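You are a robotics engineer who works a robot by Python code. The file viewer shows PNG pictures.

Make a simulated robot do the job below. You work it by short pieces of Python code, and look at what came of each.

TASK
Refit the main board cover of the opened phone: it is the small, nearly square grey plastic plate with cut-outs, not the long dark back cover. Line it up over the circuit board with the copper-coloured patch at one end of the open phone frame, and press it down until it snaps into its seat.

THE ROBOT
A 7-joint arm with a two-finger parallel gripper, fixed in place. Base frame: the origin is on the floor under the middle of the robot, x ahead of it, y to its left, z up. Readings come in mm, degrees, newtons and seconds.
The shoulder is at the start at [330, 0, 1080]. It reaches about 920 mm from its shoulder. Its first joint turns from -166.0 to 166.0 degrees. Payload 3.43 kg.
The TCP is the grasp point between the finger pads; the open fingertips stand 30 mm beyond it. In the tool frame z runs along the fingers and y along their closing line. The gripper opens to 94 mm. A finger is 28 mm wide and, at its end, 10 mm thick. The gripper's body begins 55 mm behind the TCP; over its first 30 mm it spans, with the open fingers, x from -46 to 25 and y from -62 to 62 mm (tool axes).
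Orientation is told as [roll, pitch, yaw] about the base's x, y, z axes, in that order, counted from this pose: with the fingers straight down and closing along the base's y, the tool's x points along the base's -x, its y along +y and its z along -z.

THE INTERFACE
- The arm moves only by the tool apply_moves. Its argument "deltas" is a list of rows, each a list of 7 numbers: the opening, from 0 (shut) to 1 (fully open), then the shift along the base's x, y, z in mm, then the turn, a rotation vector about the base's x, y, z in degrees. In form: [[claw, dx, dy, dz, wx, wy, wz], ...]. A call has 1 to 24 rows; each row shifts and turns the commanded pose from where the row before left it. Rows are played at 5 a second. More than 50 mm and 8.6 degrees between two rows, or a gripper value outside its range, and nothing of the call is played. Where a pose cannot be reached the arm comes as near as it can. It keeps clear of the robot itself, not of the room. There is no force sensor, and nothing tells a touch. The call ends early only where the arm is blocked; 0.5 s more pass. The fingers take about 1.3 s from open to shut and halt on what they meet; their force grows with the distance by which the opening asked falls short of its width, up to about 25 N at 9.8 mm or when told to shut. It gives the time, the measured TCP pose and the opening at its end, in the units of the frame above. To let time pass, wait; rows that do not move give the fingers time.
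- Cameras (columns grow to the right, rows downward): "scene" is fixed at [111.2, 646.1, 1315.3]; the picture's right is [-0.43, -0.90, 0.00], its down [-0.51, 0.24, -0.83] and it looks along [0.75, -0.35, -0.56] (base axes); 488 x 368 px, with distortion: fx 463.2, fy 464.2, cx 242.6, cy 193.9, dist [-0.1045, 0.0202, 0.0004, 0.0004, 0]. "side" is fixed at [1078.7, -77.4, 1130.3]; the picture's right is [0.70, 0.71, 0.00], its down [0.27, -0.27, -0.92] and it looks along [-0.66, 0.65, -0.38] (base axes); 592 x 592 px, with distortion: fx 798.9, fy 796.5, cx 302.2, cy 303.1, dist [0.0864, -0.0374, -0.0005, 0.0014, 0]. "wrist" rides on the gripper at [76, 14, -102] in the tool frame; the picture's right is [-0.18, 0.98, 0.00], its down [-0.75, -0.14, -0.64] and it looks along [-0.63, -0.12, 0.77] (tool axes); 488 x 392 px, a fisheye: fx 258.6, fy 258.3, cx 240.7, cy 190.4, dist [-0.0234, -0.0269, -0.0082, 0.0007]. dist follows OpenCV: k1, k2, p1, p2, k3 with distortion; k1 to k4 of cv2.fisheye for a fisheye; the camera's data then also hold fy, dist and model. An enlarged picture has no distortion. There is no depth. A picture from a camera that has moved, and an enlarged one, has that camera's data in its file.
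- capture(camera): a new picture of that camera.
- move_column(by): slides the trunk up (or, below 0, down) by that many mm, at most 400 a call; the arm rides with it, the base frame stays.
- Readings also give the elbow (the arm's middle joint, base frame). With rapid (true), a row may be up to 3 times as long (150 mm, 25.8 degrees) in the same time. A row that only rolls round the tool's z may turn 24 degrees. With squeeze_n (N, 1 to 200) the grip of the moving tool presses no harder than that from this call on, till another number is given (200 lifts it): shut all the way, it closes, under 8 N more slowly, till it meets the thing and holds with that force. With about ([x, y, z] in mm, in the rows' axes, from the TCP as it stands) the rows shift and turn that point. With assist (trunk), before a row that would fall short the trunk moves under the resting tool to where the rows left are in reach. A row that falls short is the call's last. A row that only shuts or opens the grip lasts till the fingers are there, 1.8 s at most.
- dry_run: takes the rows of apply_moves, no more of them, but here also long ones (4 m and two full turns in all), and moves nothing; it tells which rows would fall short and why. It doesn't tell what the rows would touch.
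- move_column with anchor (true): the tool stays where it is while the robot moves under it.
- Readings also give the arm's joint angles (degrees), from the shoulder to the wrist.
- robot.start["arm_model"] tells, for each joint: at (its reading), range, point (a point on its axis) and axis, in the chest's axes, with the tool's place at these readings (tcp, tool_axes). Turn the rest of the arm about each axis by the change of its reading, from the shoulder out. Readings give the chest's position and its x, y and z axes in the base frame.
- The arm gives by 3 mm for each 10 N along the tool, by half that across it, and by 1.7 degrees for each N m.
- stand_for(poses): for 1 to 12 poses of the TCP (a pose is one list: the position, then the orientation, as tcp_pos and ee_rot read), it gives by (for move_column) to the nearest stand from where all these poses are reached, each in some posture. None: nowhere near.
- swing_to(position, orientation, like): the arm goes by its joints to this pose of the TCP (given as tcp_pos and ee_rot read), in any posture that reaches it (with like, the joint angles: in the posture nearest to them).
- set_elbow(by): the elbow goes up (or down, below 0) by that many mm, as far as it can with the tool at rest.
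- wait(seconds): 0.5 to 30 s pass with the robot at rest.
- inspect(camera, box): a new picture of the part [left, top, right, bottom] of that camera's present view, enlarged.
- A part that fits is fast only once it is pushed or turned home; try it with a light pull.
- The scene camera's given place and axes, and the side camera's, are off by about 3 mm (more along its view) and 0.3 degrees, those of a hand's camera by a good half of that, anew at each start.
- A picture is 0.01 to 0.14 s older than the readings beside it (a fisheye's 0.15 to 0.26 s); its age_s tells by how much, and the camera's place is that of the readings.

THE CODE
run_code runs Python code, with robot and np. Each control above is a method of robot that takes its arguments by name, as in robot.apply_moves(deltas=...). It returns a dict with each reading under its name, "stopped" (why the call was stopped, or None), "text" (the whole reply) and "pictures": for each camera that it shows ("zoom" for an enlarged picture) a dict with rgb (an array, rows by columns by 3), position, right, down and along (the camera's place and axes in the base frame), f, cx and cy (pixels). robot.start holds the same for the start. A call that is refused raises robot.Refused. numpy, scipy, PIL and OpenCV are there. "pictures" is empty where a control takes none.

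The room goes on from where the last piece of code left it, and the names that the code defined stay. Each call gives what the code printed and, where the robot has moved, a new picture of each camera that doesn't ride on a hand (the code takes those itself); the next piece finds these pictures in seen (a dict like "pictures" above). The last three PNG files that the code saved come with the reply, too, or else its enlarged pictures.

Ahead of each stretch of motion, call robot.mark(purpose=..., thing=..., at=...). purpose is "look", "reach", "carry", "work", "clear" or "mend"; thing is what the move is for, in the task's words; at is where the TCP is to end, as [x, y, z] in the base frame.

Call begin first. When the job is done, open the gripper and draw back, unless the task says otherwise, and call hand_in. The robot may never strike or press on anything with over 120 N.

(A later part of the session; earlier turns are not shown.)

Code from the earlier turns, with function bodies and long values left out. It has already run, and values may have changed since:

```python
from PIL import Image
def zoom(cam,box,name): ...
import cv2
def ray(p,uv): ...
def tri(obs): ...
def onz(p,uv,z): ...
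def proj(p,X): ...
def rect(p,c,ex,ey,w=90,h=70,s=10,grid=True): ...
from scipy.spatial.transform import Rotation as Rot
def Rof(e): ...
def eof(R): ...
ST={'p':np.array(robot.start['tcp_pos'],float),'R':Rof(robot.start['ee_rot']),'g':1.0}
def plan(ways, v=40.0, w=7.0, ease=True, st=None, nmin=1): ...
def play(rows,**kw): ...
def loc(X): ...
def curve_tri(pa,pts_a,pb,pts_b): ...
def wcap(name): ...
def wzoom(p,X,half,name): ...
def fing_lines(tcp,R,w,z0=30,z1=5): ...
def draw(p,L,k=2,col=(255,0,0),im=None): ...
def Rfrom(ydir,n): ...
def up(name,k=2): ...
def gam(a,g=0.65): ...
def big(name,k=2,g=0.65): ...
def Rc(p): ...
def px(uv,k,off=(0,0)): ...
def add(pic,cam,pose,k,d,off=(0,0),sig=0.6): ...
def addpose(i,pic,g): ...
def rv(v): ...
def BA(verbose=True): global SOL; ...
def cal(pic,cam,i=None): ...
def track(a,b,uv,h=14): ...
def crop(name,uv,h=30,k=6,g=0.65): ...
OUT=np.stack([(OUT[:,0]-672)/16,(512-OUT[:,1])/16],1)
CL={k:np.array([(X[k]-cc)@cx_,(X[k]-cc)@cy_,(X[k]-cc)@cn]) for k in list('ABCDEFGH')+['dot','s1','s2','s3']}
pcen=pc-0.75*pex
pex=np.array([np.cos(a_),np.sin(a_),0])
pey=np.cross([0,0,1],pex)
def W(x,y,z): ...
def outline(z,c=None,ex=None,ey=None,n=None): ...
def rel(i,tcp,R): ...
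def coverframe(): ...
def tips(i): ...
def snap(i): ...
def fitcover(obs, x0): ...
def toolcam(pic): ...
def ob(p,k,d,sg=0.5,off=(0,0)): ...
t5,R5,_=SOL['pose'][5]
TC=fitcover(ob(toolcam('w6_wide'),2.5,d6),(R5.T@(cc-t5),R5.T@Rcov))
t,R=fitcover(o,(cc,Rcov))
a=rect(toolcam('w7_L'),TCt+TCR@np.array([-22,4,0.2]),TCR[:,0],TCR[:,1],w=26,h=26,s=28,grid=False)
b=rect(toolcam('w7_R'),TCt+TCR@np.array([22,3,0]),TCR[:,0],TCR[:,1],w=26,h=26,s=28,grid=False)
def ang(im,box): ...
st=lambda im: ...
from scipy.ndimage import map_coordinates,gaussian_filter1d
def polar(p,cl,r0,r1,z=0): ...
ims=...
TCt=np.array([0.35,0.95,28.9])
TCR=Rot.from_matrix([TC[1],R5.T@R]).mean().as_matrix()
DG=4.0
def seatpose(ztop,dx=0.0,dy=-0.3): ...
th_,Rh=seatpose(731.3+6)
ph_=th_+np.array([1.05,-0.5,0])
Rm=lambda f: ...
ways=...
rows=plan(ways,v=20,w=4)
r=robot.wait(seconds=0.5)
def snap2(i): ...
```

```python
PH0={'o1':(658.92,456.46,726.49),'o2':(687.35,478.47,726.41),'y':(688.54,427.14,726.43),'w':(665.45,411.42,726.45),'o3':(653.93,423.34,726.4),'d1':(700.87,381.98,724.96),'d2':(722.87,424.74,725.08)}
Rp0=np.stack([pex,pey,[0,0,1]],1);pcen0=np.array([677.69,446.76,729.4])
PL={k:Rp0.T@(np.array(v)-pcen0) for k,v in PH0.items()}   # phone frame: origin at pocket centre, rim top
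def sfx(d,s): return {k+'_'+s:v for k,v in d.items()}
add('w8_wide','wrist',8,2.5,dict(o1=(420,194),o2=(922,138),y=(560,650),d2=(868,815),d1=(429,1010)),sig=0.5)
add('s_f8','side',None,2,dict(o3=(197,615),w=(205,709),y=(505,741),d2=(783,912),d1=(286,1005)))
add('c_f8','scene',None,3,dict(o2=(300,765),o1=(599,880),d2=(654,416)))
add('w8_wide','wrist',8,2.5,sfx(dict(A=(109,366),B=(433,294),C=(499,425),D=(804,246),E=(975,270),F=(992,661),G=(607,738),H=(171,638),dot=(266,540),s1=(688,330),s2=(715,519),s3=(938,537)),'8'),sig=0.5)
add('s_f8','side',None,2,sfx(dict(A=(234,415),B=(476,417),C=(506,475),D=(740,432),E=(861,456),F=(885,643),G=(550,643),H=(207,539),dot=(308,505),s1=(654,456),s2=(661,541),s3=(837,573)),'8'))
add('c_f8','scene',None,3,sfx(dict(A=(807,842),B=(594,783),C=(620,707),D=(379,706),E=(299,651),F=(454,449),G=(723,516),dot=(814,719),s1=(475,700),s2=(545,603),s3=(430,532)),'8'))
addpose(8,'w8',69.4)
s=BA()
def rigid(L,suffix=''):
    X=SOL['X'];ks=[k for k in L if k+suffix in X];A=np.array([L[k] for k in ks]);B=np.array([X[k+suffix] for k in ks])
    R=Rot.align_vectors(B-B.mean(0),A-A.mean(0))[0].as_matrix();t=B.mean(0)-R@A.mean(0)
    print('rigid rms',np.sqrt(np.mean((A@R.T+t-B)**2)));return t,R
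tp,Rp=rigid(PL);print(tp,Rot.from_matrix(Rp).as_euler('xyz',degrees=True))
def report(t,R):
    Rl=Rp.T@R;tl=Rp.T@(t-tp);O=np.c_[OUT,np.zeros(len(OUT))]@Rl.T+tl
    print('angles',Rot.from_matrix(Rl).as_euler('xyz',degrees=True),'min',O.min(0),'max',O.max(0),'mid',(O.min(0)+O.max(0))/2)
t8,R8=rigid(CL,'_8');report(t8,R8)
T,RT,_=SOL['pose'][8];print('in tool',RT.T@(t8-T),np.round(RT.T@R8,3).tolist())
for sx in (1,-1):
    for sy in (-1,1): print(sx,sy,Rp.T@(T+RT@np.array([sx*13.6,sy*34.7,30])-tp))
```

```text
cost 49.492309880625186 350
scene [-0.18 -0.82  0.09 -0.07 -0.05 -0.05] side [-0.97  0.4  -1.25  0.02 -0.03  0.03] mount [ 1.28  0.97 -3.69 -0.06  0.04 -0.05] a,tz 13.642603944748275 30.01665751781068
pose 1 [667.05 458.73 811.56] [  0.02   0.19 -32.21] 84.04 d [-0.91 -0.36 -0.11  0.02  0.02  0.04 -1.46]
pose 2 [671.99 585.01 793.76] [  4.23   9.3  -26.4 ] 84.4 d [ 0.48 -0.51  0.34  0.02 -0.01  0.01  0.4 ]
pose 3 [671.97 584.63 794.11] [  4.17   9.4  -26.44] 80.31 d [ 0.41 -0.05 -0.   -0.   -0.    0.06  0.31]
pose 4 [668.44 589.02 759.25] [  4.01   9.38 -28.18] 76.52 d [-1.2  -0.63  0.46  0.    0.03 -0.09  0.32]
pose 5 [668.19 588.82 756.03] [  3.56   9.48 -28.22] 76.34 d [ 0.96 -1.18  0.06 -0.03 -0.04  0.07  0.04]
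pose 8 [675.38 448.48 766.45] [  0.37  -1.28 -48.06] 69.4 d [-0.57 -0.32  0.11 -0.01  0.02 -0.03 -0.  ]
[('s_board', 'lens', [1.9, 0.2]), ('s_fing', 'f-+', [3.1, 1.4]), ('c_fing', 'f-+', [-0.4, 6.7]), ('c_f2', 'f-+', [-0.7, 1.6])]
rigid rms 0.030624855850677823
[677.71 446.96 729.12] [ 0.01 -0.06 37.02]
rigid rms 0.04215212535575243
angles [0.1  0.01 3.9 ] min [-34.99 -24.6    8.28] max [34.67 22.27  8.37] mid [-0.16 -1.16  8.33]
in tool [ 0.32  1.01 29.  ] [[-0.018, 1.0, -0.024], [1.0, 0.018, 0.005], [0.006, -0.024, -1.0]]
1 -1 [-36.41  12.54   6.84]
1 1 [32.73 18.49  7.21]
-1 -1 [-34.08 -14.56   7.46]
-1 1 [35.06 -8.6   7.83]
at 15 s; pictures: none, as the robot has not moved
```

```python
d=Rp@np.array([0.16,0.86,-6.2])
rows=plan([(ST['p']+d,ST['R'],0)],v=3,nmin=3)
r=play(rows)
r=robot.wait(seconds=0.5);ST['r']=r;print(r['text'])
snap2(9)
def autofit(i,t,R,prev,names=None,h=9):
    # track cover features from picture set prev to set i (fixed cameras), fit the cover's pose
    o=[]
    for cam,pre in (('side','s_f'),('scene','c_f')):
        a,b=cal(f'{pre}{prev[0]}',cam),cal(f'{pre}{i}',cam)
        A=cv2.cvtColor(a['rgb'],cv2.COLOR_RGB2GRAY).astype(np.float32);B=cv2.cvtColor(b['rgb'],cv2.COLOR_RGB2GRAY).astype(np.float32)
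        for k in names or CL:
            ua=proj(a,prev[1]+prev[2]@CL[k])[0];ub=proj(b,t+R@CL[k])[0];hh=h if k!='dot' else h+8
            if cam=='scene': hh=int(hh*0.75)
            T=cv2.getRectSubPix(A,(2*hh+1,2*hh+1),tuple(map(float,ua)));S=cv2.getRectSubPix(B,(2*hh+25,2*hh+25),tuple(map(float,ub)))
            M=cv2.matchTemplate(S,T,cv2.TM_CCOEFF_NORMED);j,ii=np.unravel_index(M.argmax(),M.shape)
            if M.max()<0.75 or min(j,ii)==0 or max(j,ii)==24: continue
            sub=lambda m:0.5*(m[0]-m[2])/(m[0]-2*m[1]+m[2])
            o.append((b,k,ub+np.array([ii-12+sub(M[j,ii-1:ii+2]),j-12+sub(M[j-1:j+2,ii])]),0.5))
    print(len(o),'features');return fitcover(o,(t,R))
t9,R9=autofit(9,t8+d,R8,(8,t8,R8));report(t9,R9)
```

```text
stopped None | cmd [675.68 449.37 759.99] [  0.45  -1.32 -47.93] | meas [674.2, 447.9, 760.5] [0.4, -1.2, -47.9] w 68.2 q [-92.2, 74.2, 85.7, 71.4, -74.7, -88.1, 69.2]
t: 16.8
tcp_pos: [674.2, 447.9, 760.5]
ee_rot: [0.4, -1.2, -48.1]
gripper_width: 68.2
joint angles: [-92.1, 74.2, 85.7, 71.4, -74.7, -88.1, 69.2]
elbow: [355.6, 359.1, 978.8]
trunk travel left (down, up): [-275.0, 335.0]
chest position: [330.3, -0.2, 1080.1]
chest axes: [[1.0, 0.0, -0.0001], [0.0, 1.0, -0.0002], [0.0001, 0.0002, 1.0]]
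w9_wide (488, 488, 3) {'position': array([632.6, 517.1, 860.9]), 'right': array([0.85, 0.52, 0.01]), 'down': array([ 0.39, -0.65,  0.66]), 'along': array([ 0.35, -0.56, -0.75]), 'f': 844.4, 'cx': 227.9, 'cy': 331.0, 'age_s': 0.23}
s_f9 (592, 592, 3) {'position': array([1078.7,  -77.4, 1130.3]), 'right': array([0.7 , 0.71, 0.  ]), 'down': array([ 0.27, -0.27, -0.92]), 'along': array([-0.66,  0.65, -0.38]), 'f': 3961.0, 'cx': -211.2, 'cy': -332.5, 'age_s': 0.082}
c_f9 (372, 488, 3) {'position': array([ 111.2,  646.1, 1315.3]), 'right': array([-0.43, -0.9 ,  0.  ]), 'down': array([-0.51,  0.24, -0.83]), 'along': array([ 0.75, -0.35, -0.56]), 'f': 2629.8, 'cx': 407.6, 'cy': -233.3, 'age_s': 0.08}
21 features
rms 0.524181053739736
angles [0.08 0.04 3.9 ] min [-34.97 -23.5    2.28] max [34.69 23.36  2.39] mid [-0.14 -0.07  2.33]
at 17 s; pictures: scene, side, a1.png, a2.png, a3.png
```

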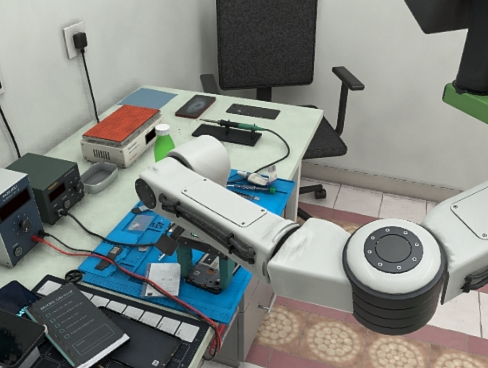

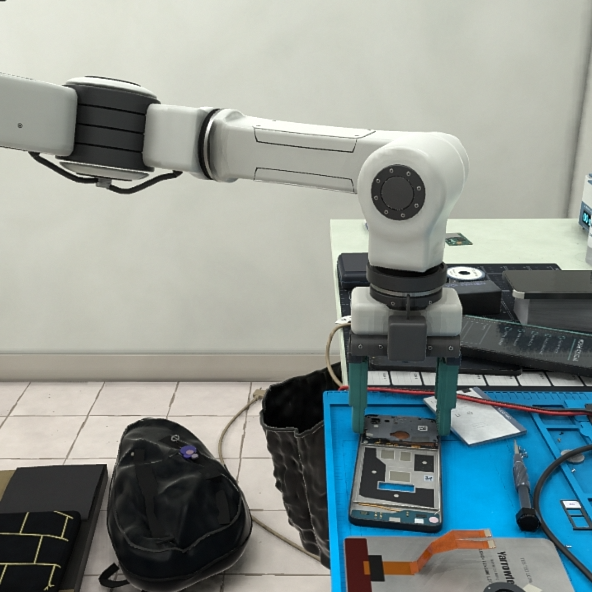

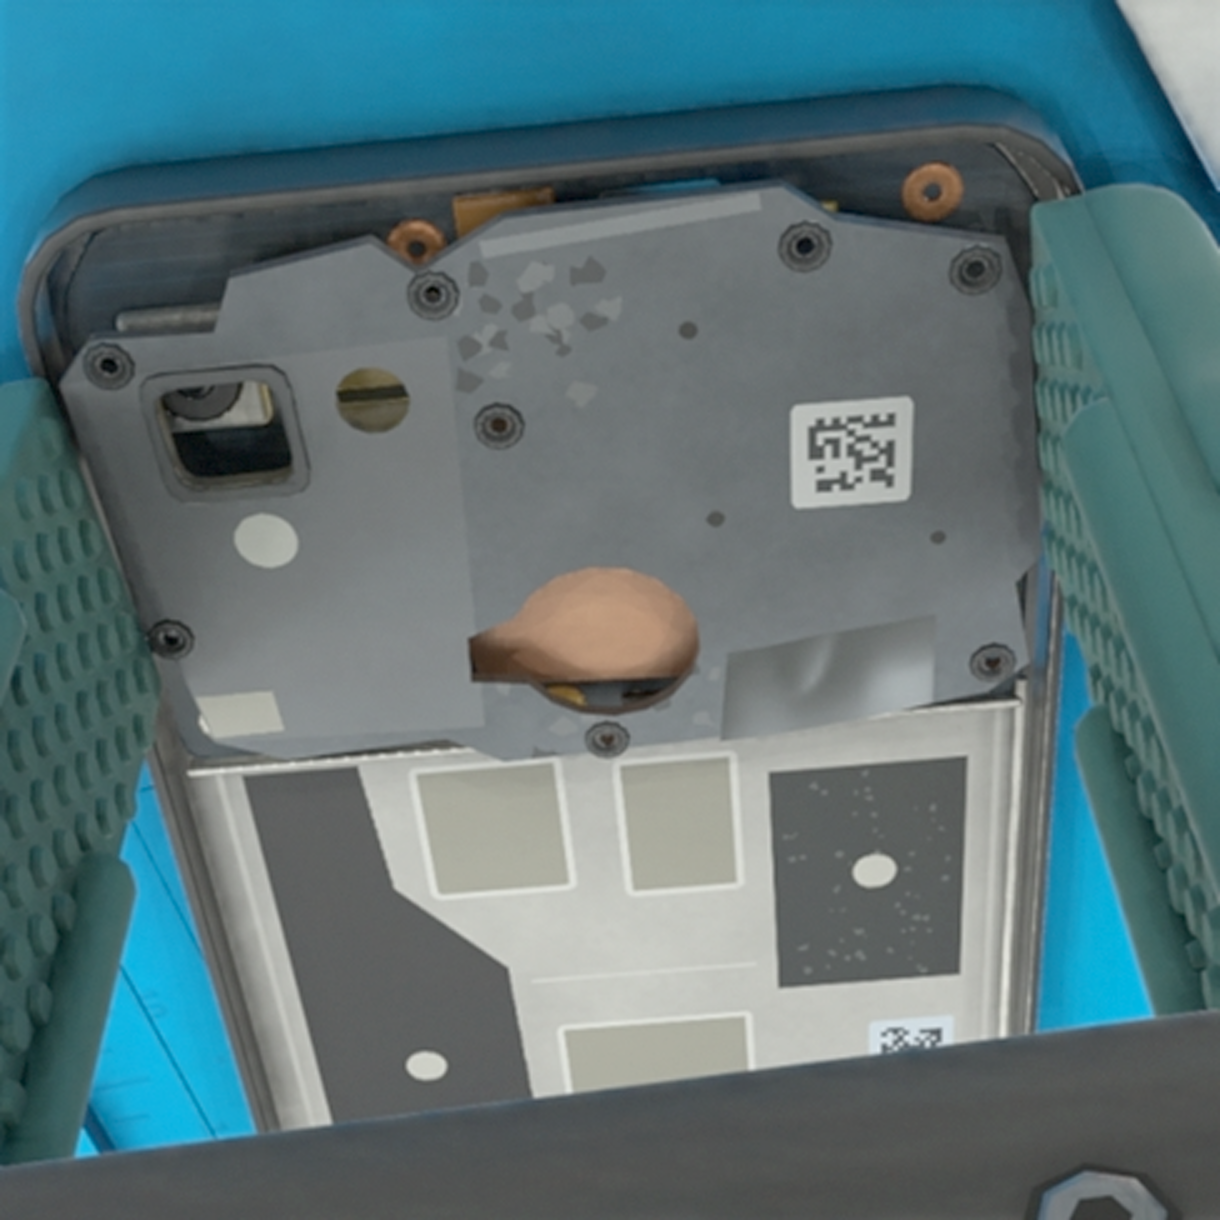

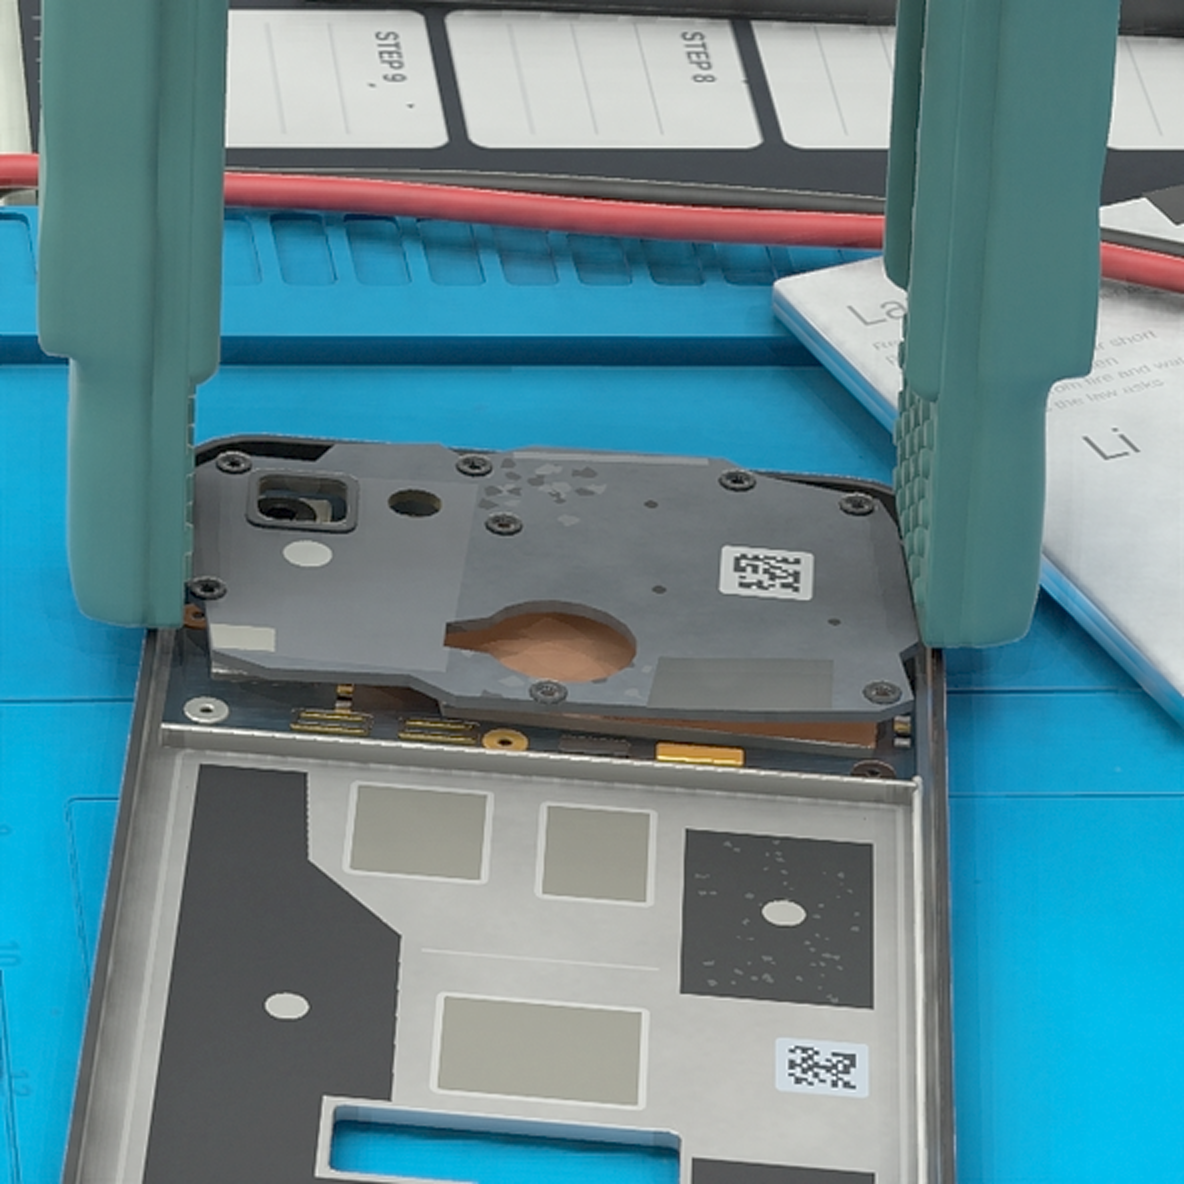

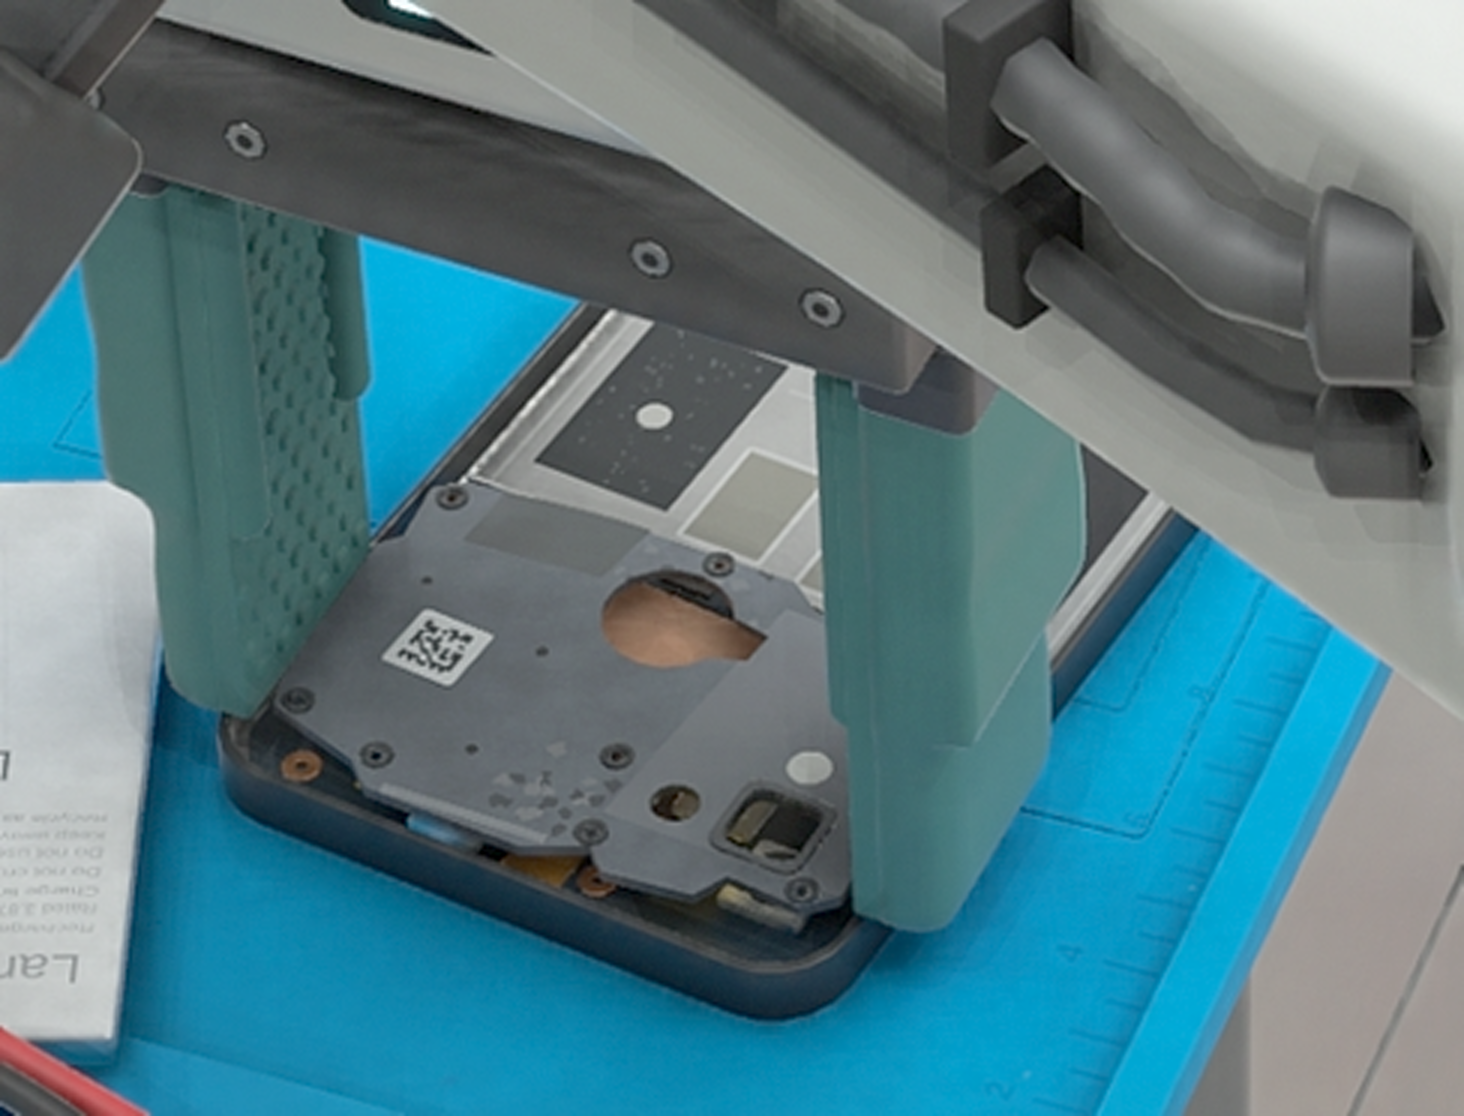

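```python
def toolpose(t,R,TCt_,TCR_): 
    Rt=R@TCR_.T;return t-Rt@TCt_,Rt
TCt8,TCR8=RT.T@(t8-T),RT.T@R8
T9,RT9=toolpose(t9,R9,TCt8,TCR8);SOL['pose'][9]=(T9,RT9,69.4)
def overlay(pic,cam,i,t,R,z=0,s=14):
    im=gam(rect(cal(pic,cam,i),tp+z*Rp[:,2],Rp[:,0],Rp[:,1],w=84,h=58,s=s),0.55)
    O=np.c_[OUT,np.zeros(len(OUT))]@(Rp.T@R).T+Rp.T@(t-tp)
    cv2.polylines(im,[np.round(np.stack([42*s+s*O[:,0],29*s-s*O[:,1]],1)*16).astype(np.int32)],True,(255,0,0),1,cv2.LINE_AA,4);return im
Image.fromarray(np.vstack([overlay('w1_board','wrist',1,t9,R9),overlay('s_board','side',None,t9,R9)])).save('a1.png')
Image.fromarray(np.vstack([overlay('w8_wide','wrist',8,t9,R9),overlay('c_board','scene',None,t9,R9)])).save('a2.png')
```

```text
at 17 s; pictures: a1.png, a2.png
```

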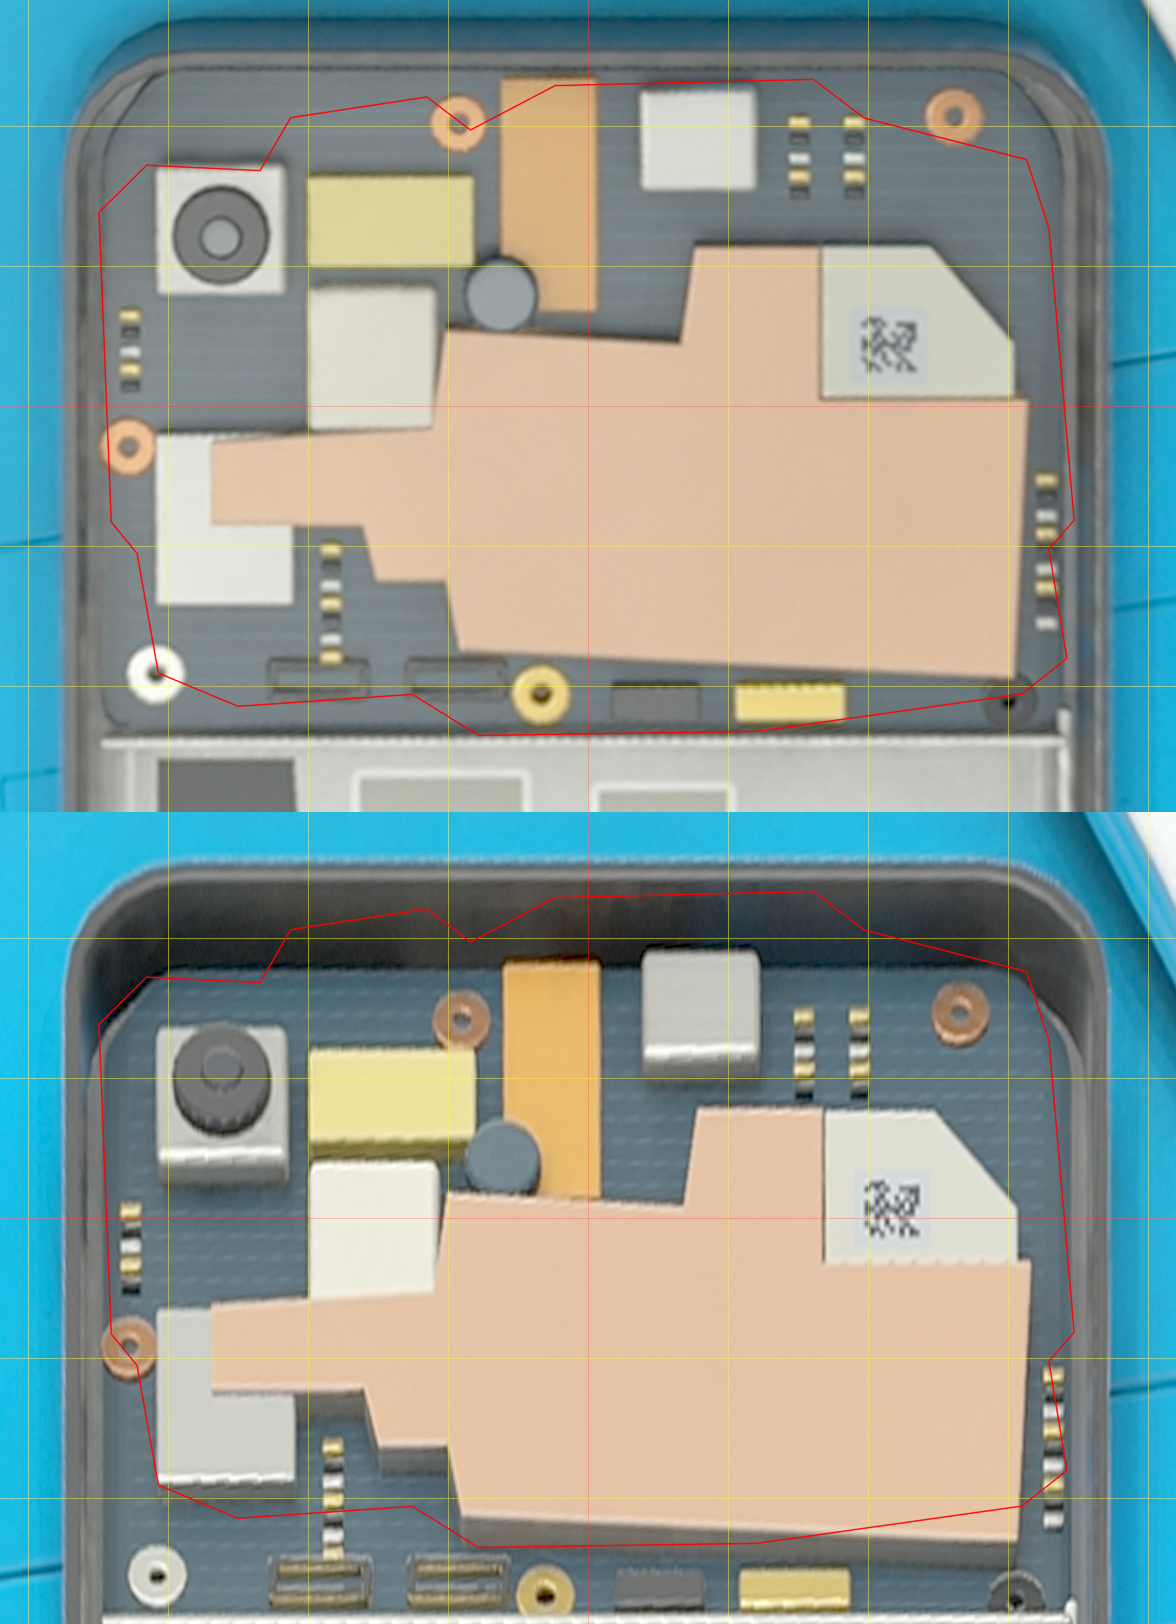

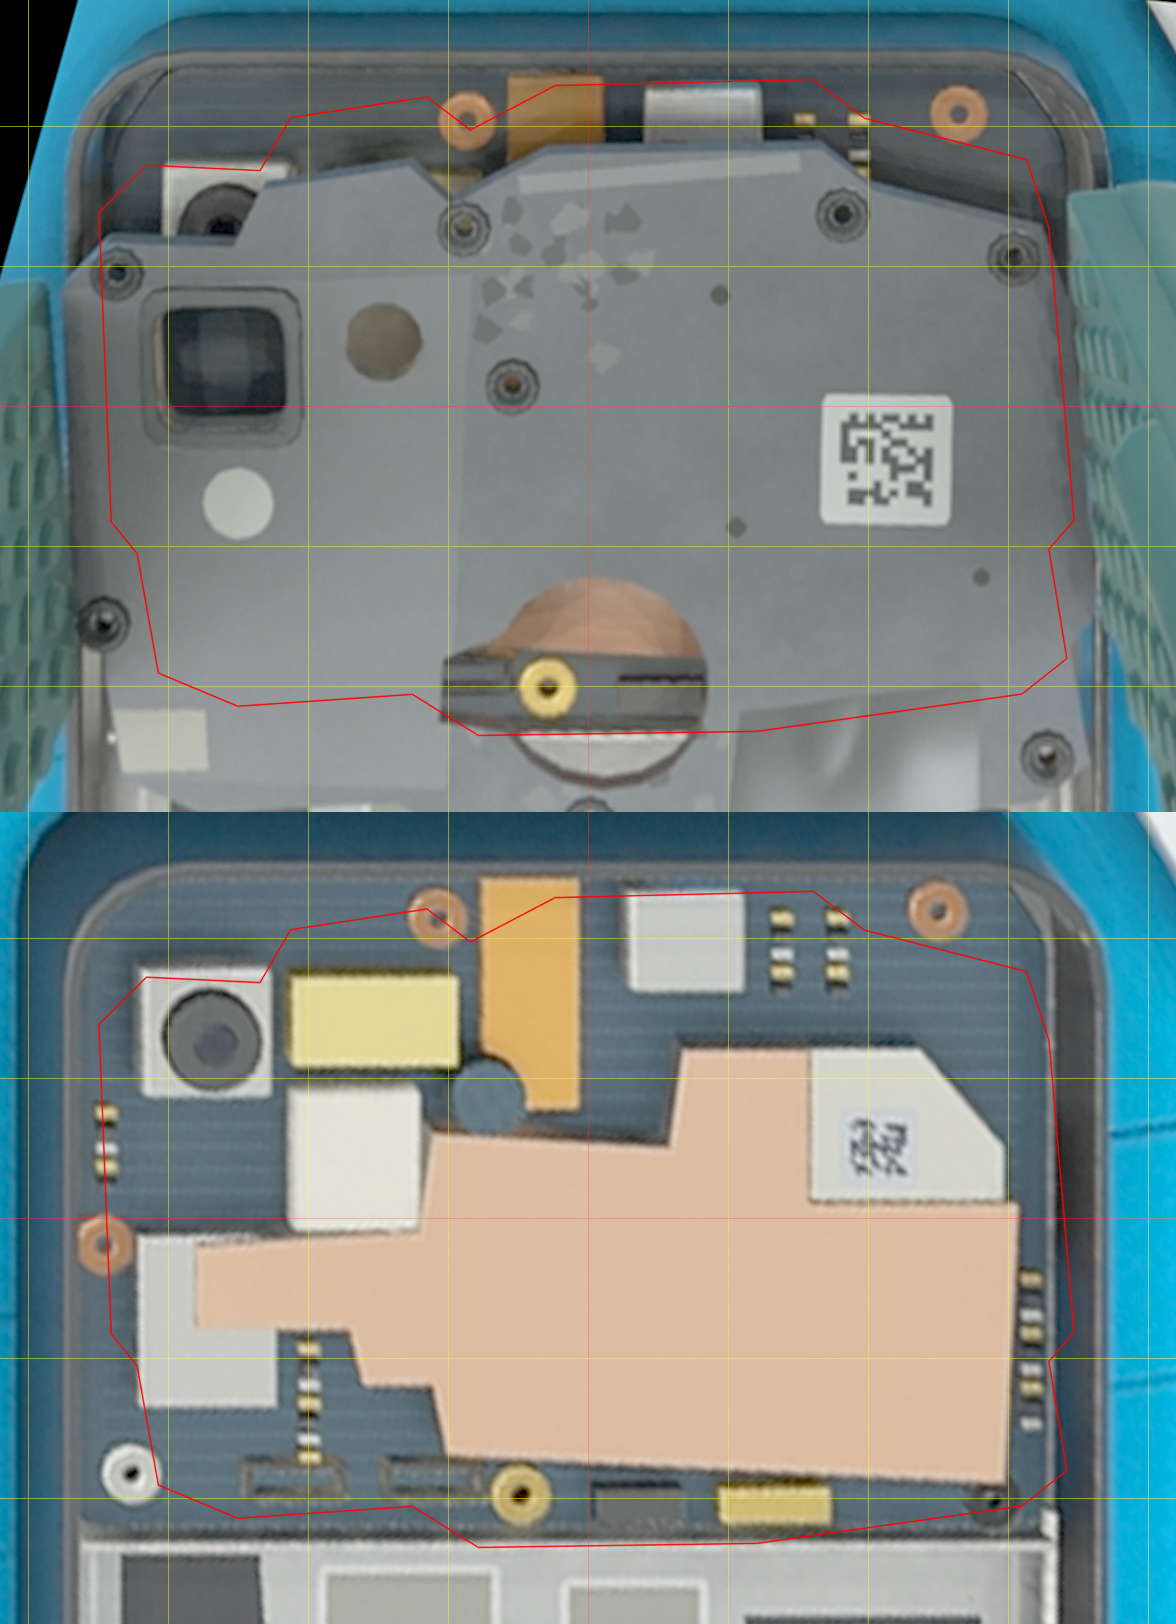

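```python
r=play([[75/94,0,0,0,0,0,0]])
r=robot.wait(seconds=0.5);ST['r']=r;print(r['text'])
snap2(10)
t10,R10=autofit(10,t9-np.array([0,0,2.]),R9,(9,t9,R9));report(t10,R10)
```

```text
stopped None | cmd [675.68 449.37 759.99] [  0.45  -1.32 -47.93] | meas [674.4, 448.0, 760.2] [0.4, -1.2, -48.1] w 75.1 q [-92.1, 74.2, 85.7, 71.3, -74.7, -88.1, 69.3]
t: 18.5
tcp_pos: [674.3, 448.0, 760.2]
ee_rot: [0.4, -1.3, -48.0]
gripper_width: 75.0
joint angles: [-92.1, 74.2, 85.7, 71.3, -74.7, -88.1, 69.3]
elbow: [355.6, 359.1, 978.8]
trunk travel left (down, up): [-275.0, 335.0]
chest position: [330.4, -0.2, 1080.1]
chest axes: [[1.0, 0.0, -0.0001], [0.0, 1.0, -0.0002], [0.0001, 0.0002, 1.0]]
w10_wide (488, 488, 3) {'position': array([632.7, 517.2, 860.6]), 'right': array([0.85, 0.52, 0.01]), 'down': array([ 0.39, -0.65,  0.66]), 'along': array([ 0.35, -0.56, -0.75]), 'f': 844.4, 'cx': 227.9, 'cy': 331.0, 'age_s': 0.224}
s_f10 (592, 592, 3) {'position': array([1078.7,  -77.4, 1130.3]), 'right': array([0.7 , 0.71, 0.  ]), 'down': array([ 0.27, -0.27, -0.92]), 'along': array([-0.66,  0.65, -0.38]), 'f': 3961.0, 'cx': -211.2, 'cy': -332.5, 'age_s': 0.076}
c_f10 (372, 488, 3) {'position': array([ 111.2,  646.1, 1315.3]), 'right': array([-0.43, -0.9 ,  0.  ]), 'down': array([-0.51,  0.24, -0.83]), 'along': array([ 0.75, -0.35, -0.56]), 'f': 2629.8, 'cx': 407.6, 'cy': -233.3, 'age_s': 0.107}
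20 features
rms 0.21587898793077198
angles [ 0.04 -0.03  3.93] min [-34.94 -23.56  -0.52] max [34.73 23.32 -0.47] mid [-0.1  -0.12 -0.49]
at 19 s; pictures: scene, side, a1.png, a2.png, a3.png
```

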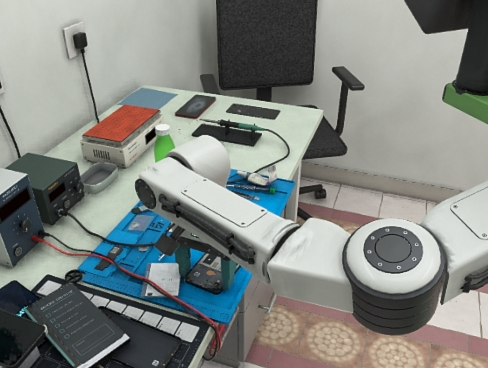

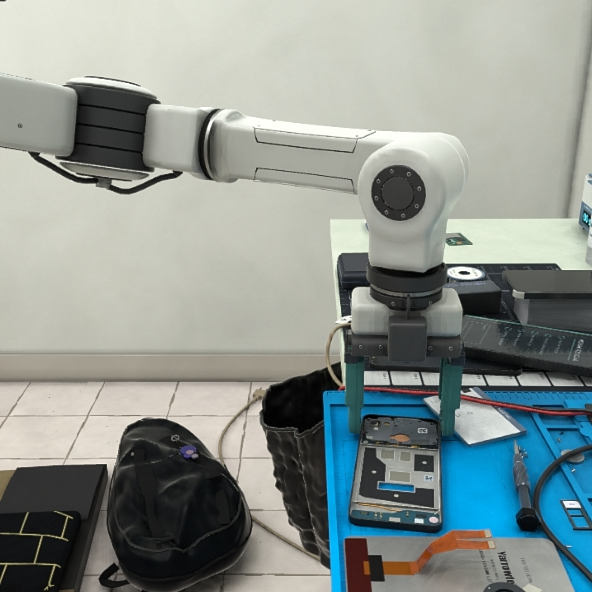

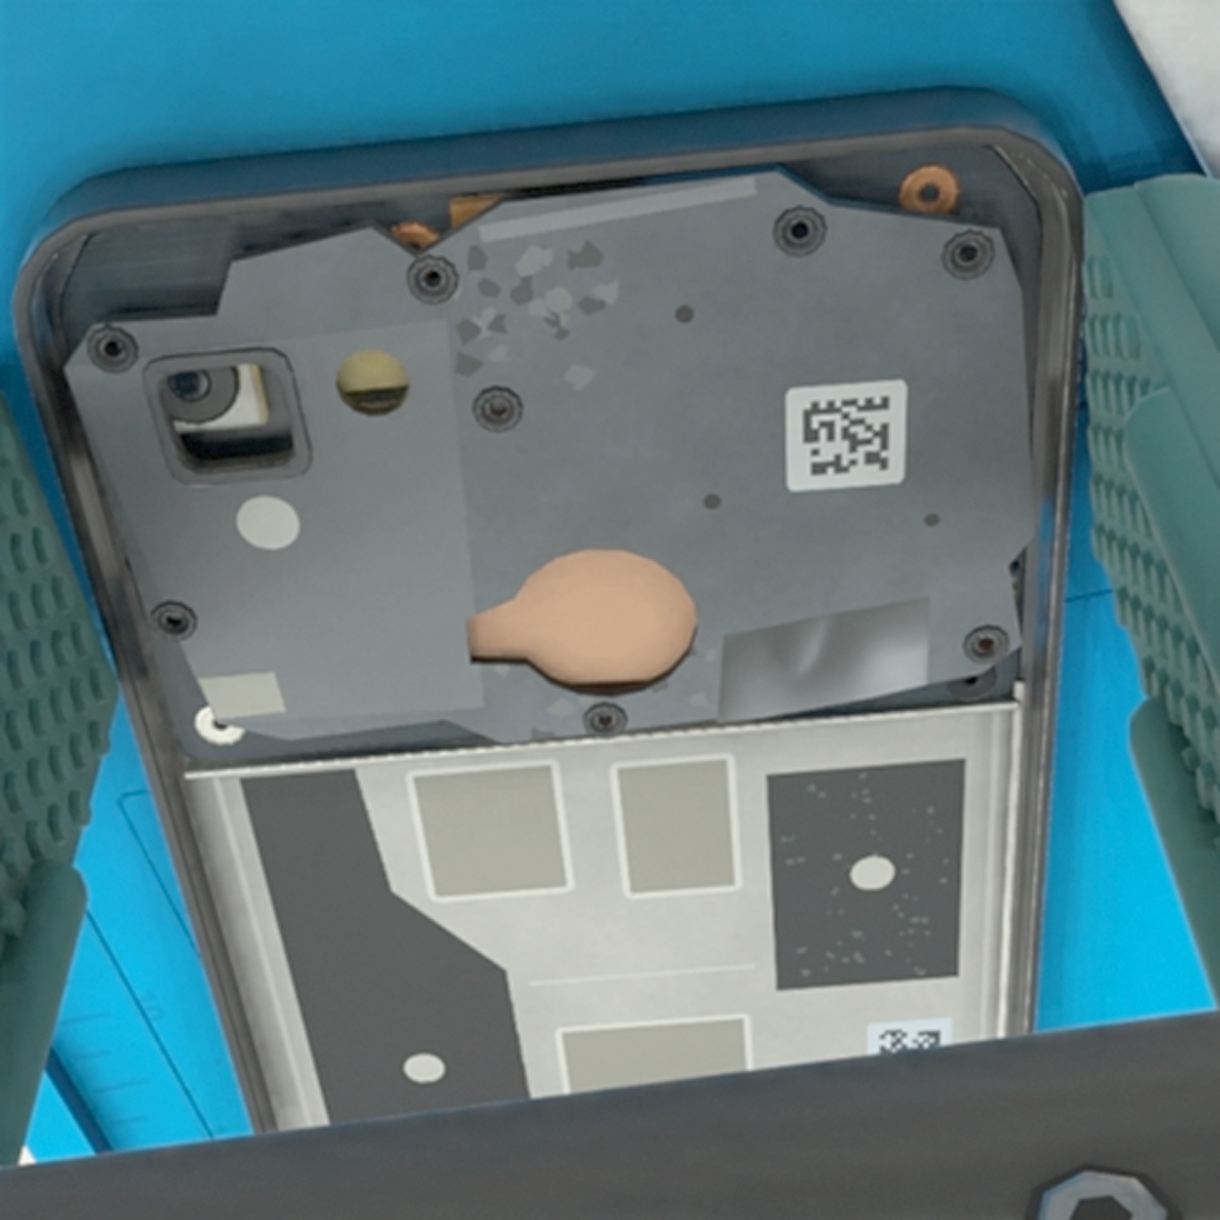

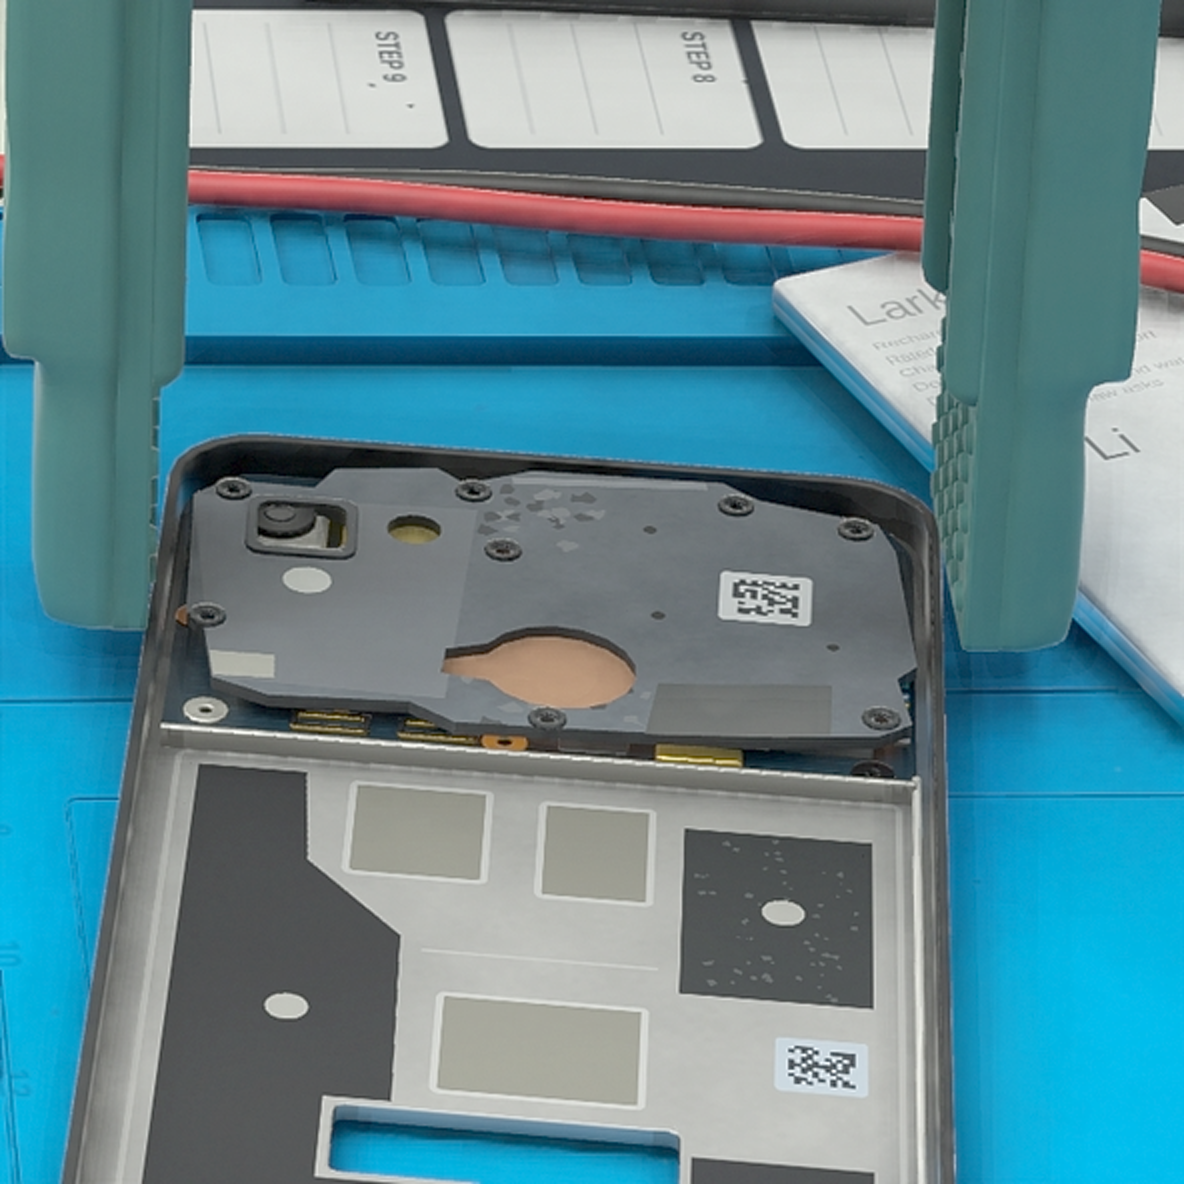

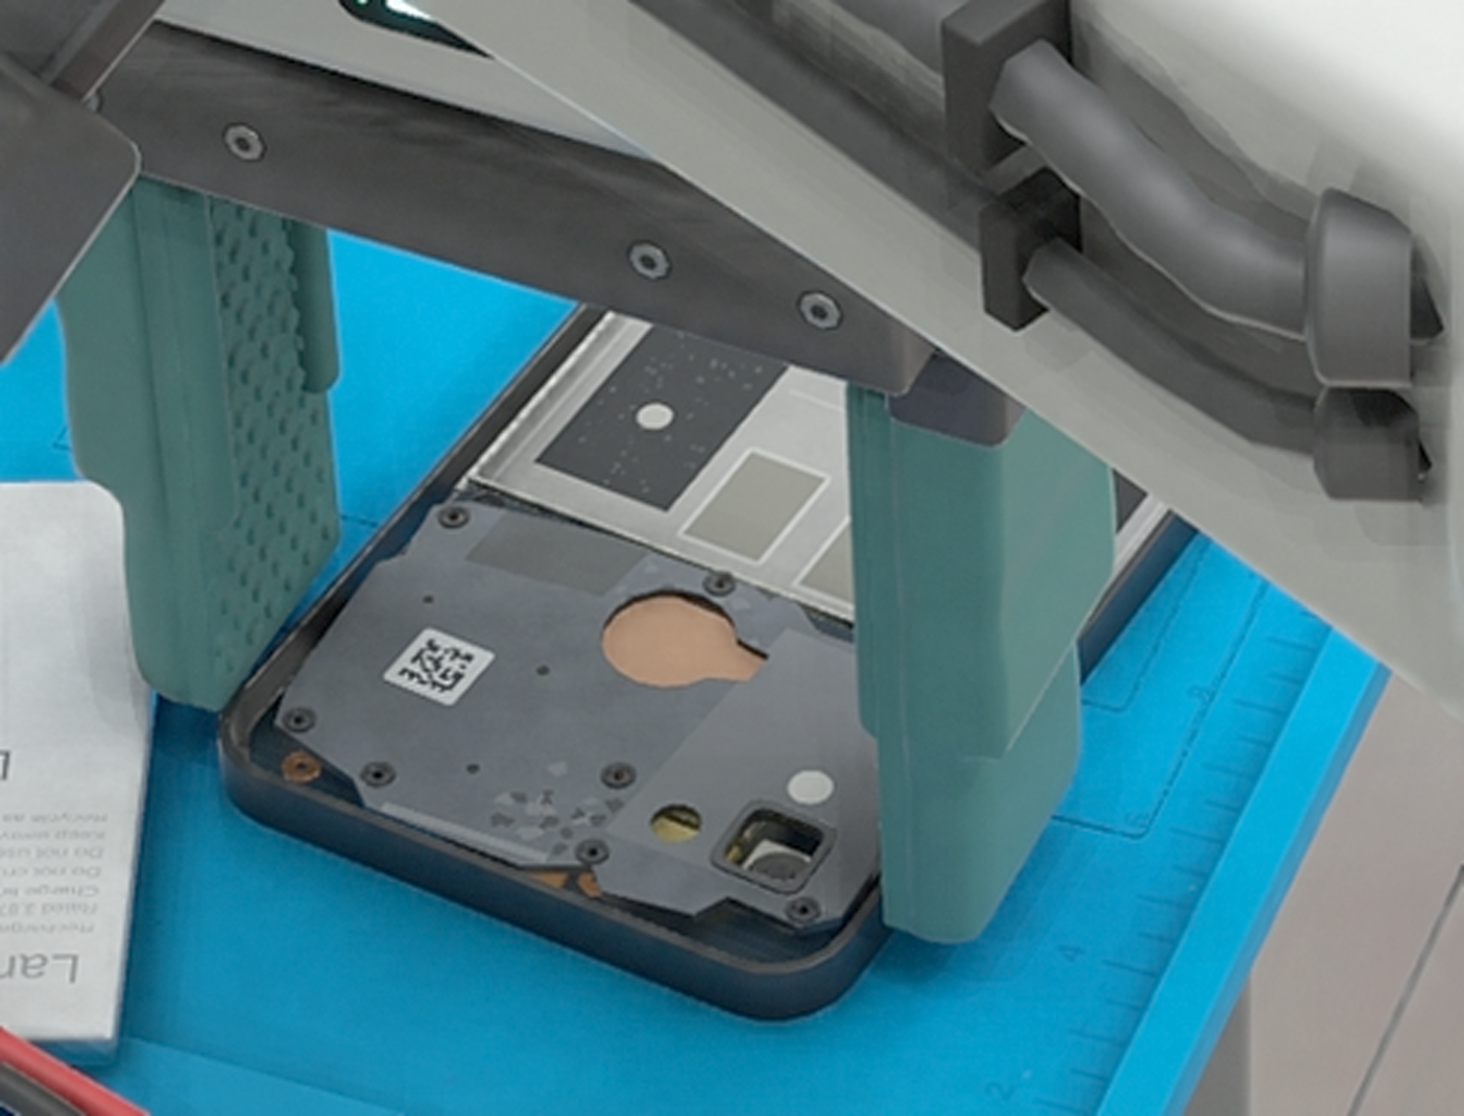

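```python
off=ST['p']-T9;print(off)
Rpz=Rof([0.05,0,-48]);ctr=tp+Rp@np.array([-0.1,-0.1,-0.49])+np.array([0,0,30.3])
up_=ctr+off+np.array([0,0,6.]);print(ST['p'],up_)
robot.mark(purpose='reach',thing='main board cover',at=list(map(float,ctr)))
rows=plan([(up_,Rpz,0)],v=2,nmin=4)
rows[0][0]=75/94
for x in rows[1:]: x[0]=0
rows+=[[0,0,0,0,0,0,0]]
r=play(rows,squeeze_n=25)
if r['gripper_width']>3: r=robot.wait(seconds=0.5);print(r['gripper_width'])
robot.mark(purpose='work',thing='main board cover',at=list(map(float,ctr)))
rows=[[0,0,0,-dz,0,0,0] for dz in (2.5,2.5,2,1.5,1.5,1.5,1.2,1.0)]
r=play(rows)
r=robot.wait(seconds=0.5);ST['r']=r;print(r['text'])
snap2(11)
t11,R11=autofit(11,t10,R10,(10,t10,R10),names=['A','D','E','F','H','dot','s3','G']);report(t11,R11)
```

```text
[ 0.93 -0.02 -0.46]
[675.68 449.37 759.99] [678.62 446.79 764.47]
stopped None | cmd [678.62 446.79 764.47] [  0.05   0.   -48.  ] | meas [677.8, 446.3, 764.6] [0.2, -0.1, -48.0] w 0.0 q [-91.5, 74.8, 85.8, 71.8, -74.2, -88.9, 68.1]
stopped None | cmd [678.62 446.79 750.77] [  0.05   0.   -48.  ] | meas [678.1, 444.6, 759.7] [0.2, -0.1, -48.0] w 0.0 q [-91.4, 74.2, 85.9, 71.6, -73.8, -88.5, 68.2]
t: 22.1
tcp_pos: [678.2, 444.6, 759.7]
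ee_rot: [0.2, -0.1, -48.0]
gripper_width: 0.0
joint angles: [-91.4, 74.2, 85.9, 71.6, -73.8, -88.6, 68.3]
elbow: [361.0, 357.0, 981.5]
trunk travel left (down, up): [-275.0, 335.0]
chest position: [330.0, -0.5, 1080.2]
chest axes: [[1.0, 0.0, 0.0002], [0.0, 1.0, 0.0001], [-0.0002, -0.0001, 1.0]]
w11_wide (488, 488, 3) {'position': array([636.5, 513. , 861.1]), 'right': array([0.85, 0.52, 0.01]), 'down': array([ 0.4 , -0.66,  0.64]), 'along': array([ 0.34, -0.55, -0.77]), 'f': 844.4, 'cx': 227.9, 'cy': 331.0, 'age_s': 0.24}
s_f11 (592, 592, 3) {'position': array([1078.7,  -77.4, 1130.3]), 'right': array([0.7 , 0.71, 0.  ]), 'down': array([ 0.27, -0.27, -0.92]), 'along': array([-0.66,  0.65, -0.38]), 'f': 3961.0, 'cx': -211.2, 'cy': -332.5, 'age_s': 0.092}
c_f11 (372, 488, 3) {'position': array([ 111.2,  646.1, 1315.3]), 'right': array([-0.43, -0.9 ,  0.  ]), 'down': array([-0.51,  0.24, -0.83]), 'along': array([ 0.75, -0.35, -0.56]), 'f': 2629.8, 'cx': 407.6, 'cy': -233.3, 'age_s': 0.09}
13 features
rms 0.19312166235904366
angles [-0.05 -0.05  3.93] min [-34.95 -23.67  -0.67] max [34.72 23.21 -0.58] mid [-0.11 -0.23 -0.63]
at 22 s; pictures: scene, side, a1.png, a2.png, a3.png
```

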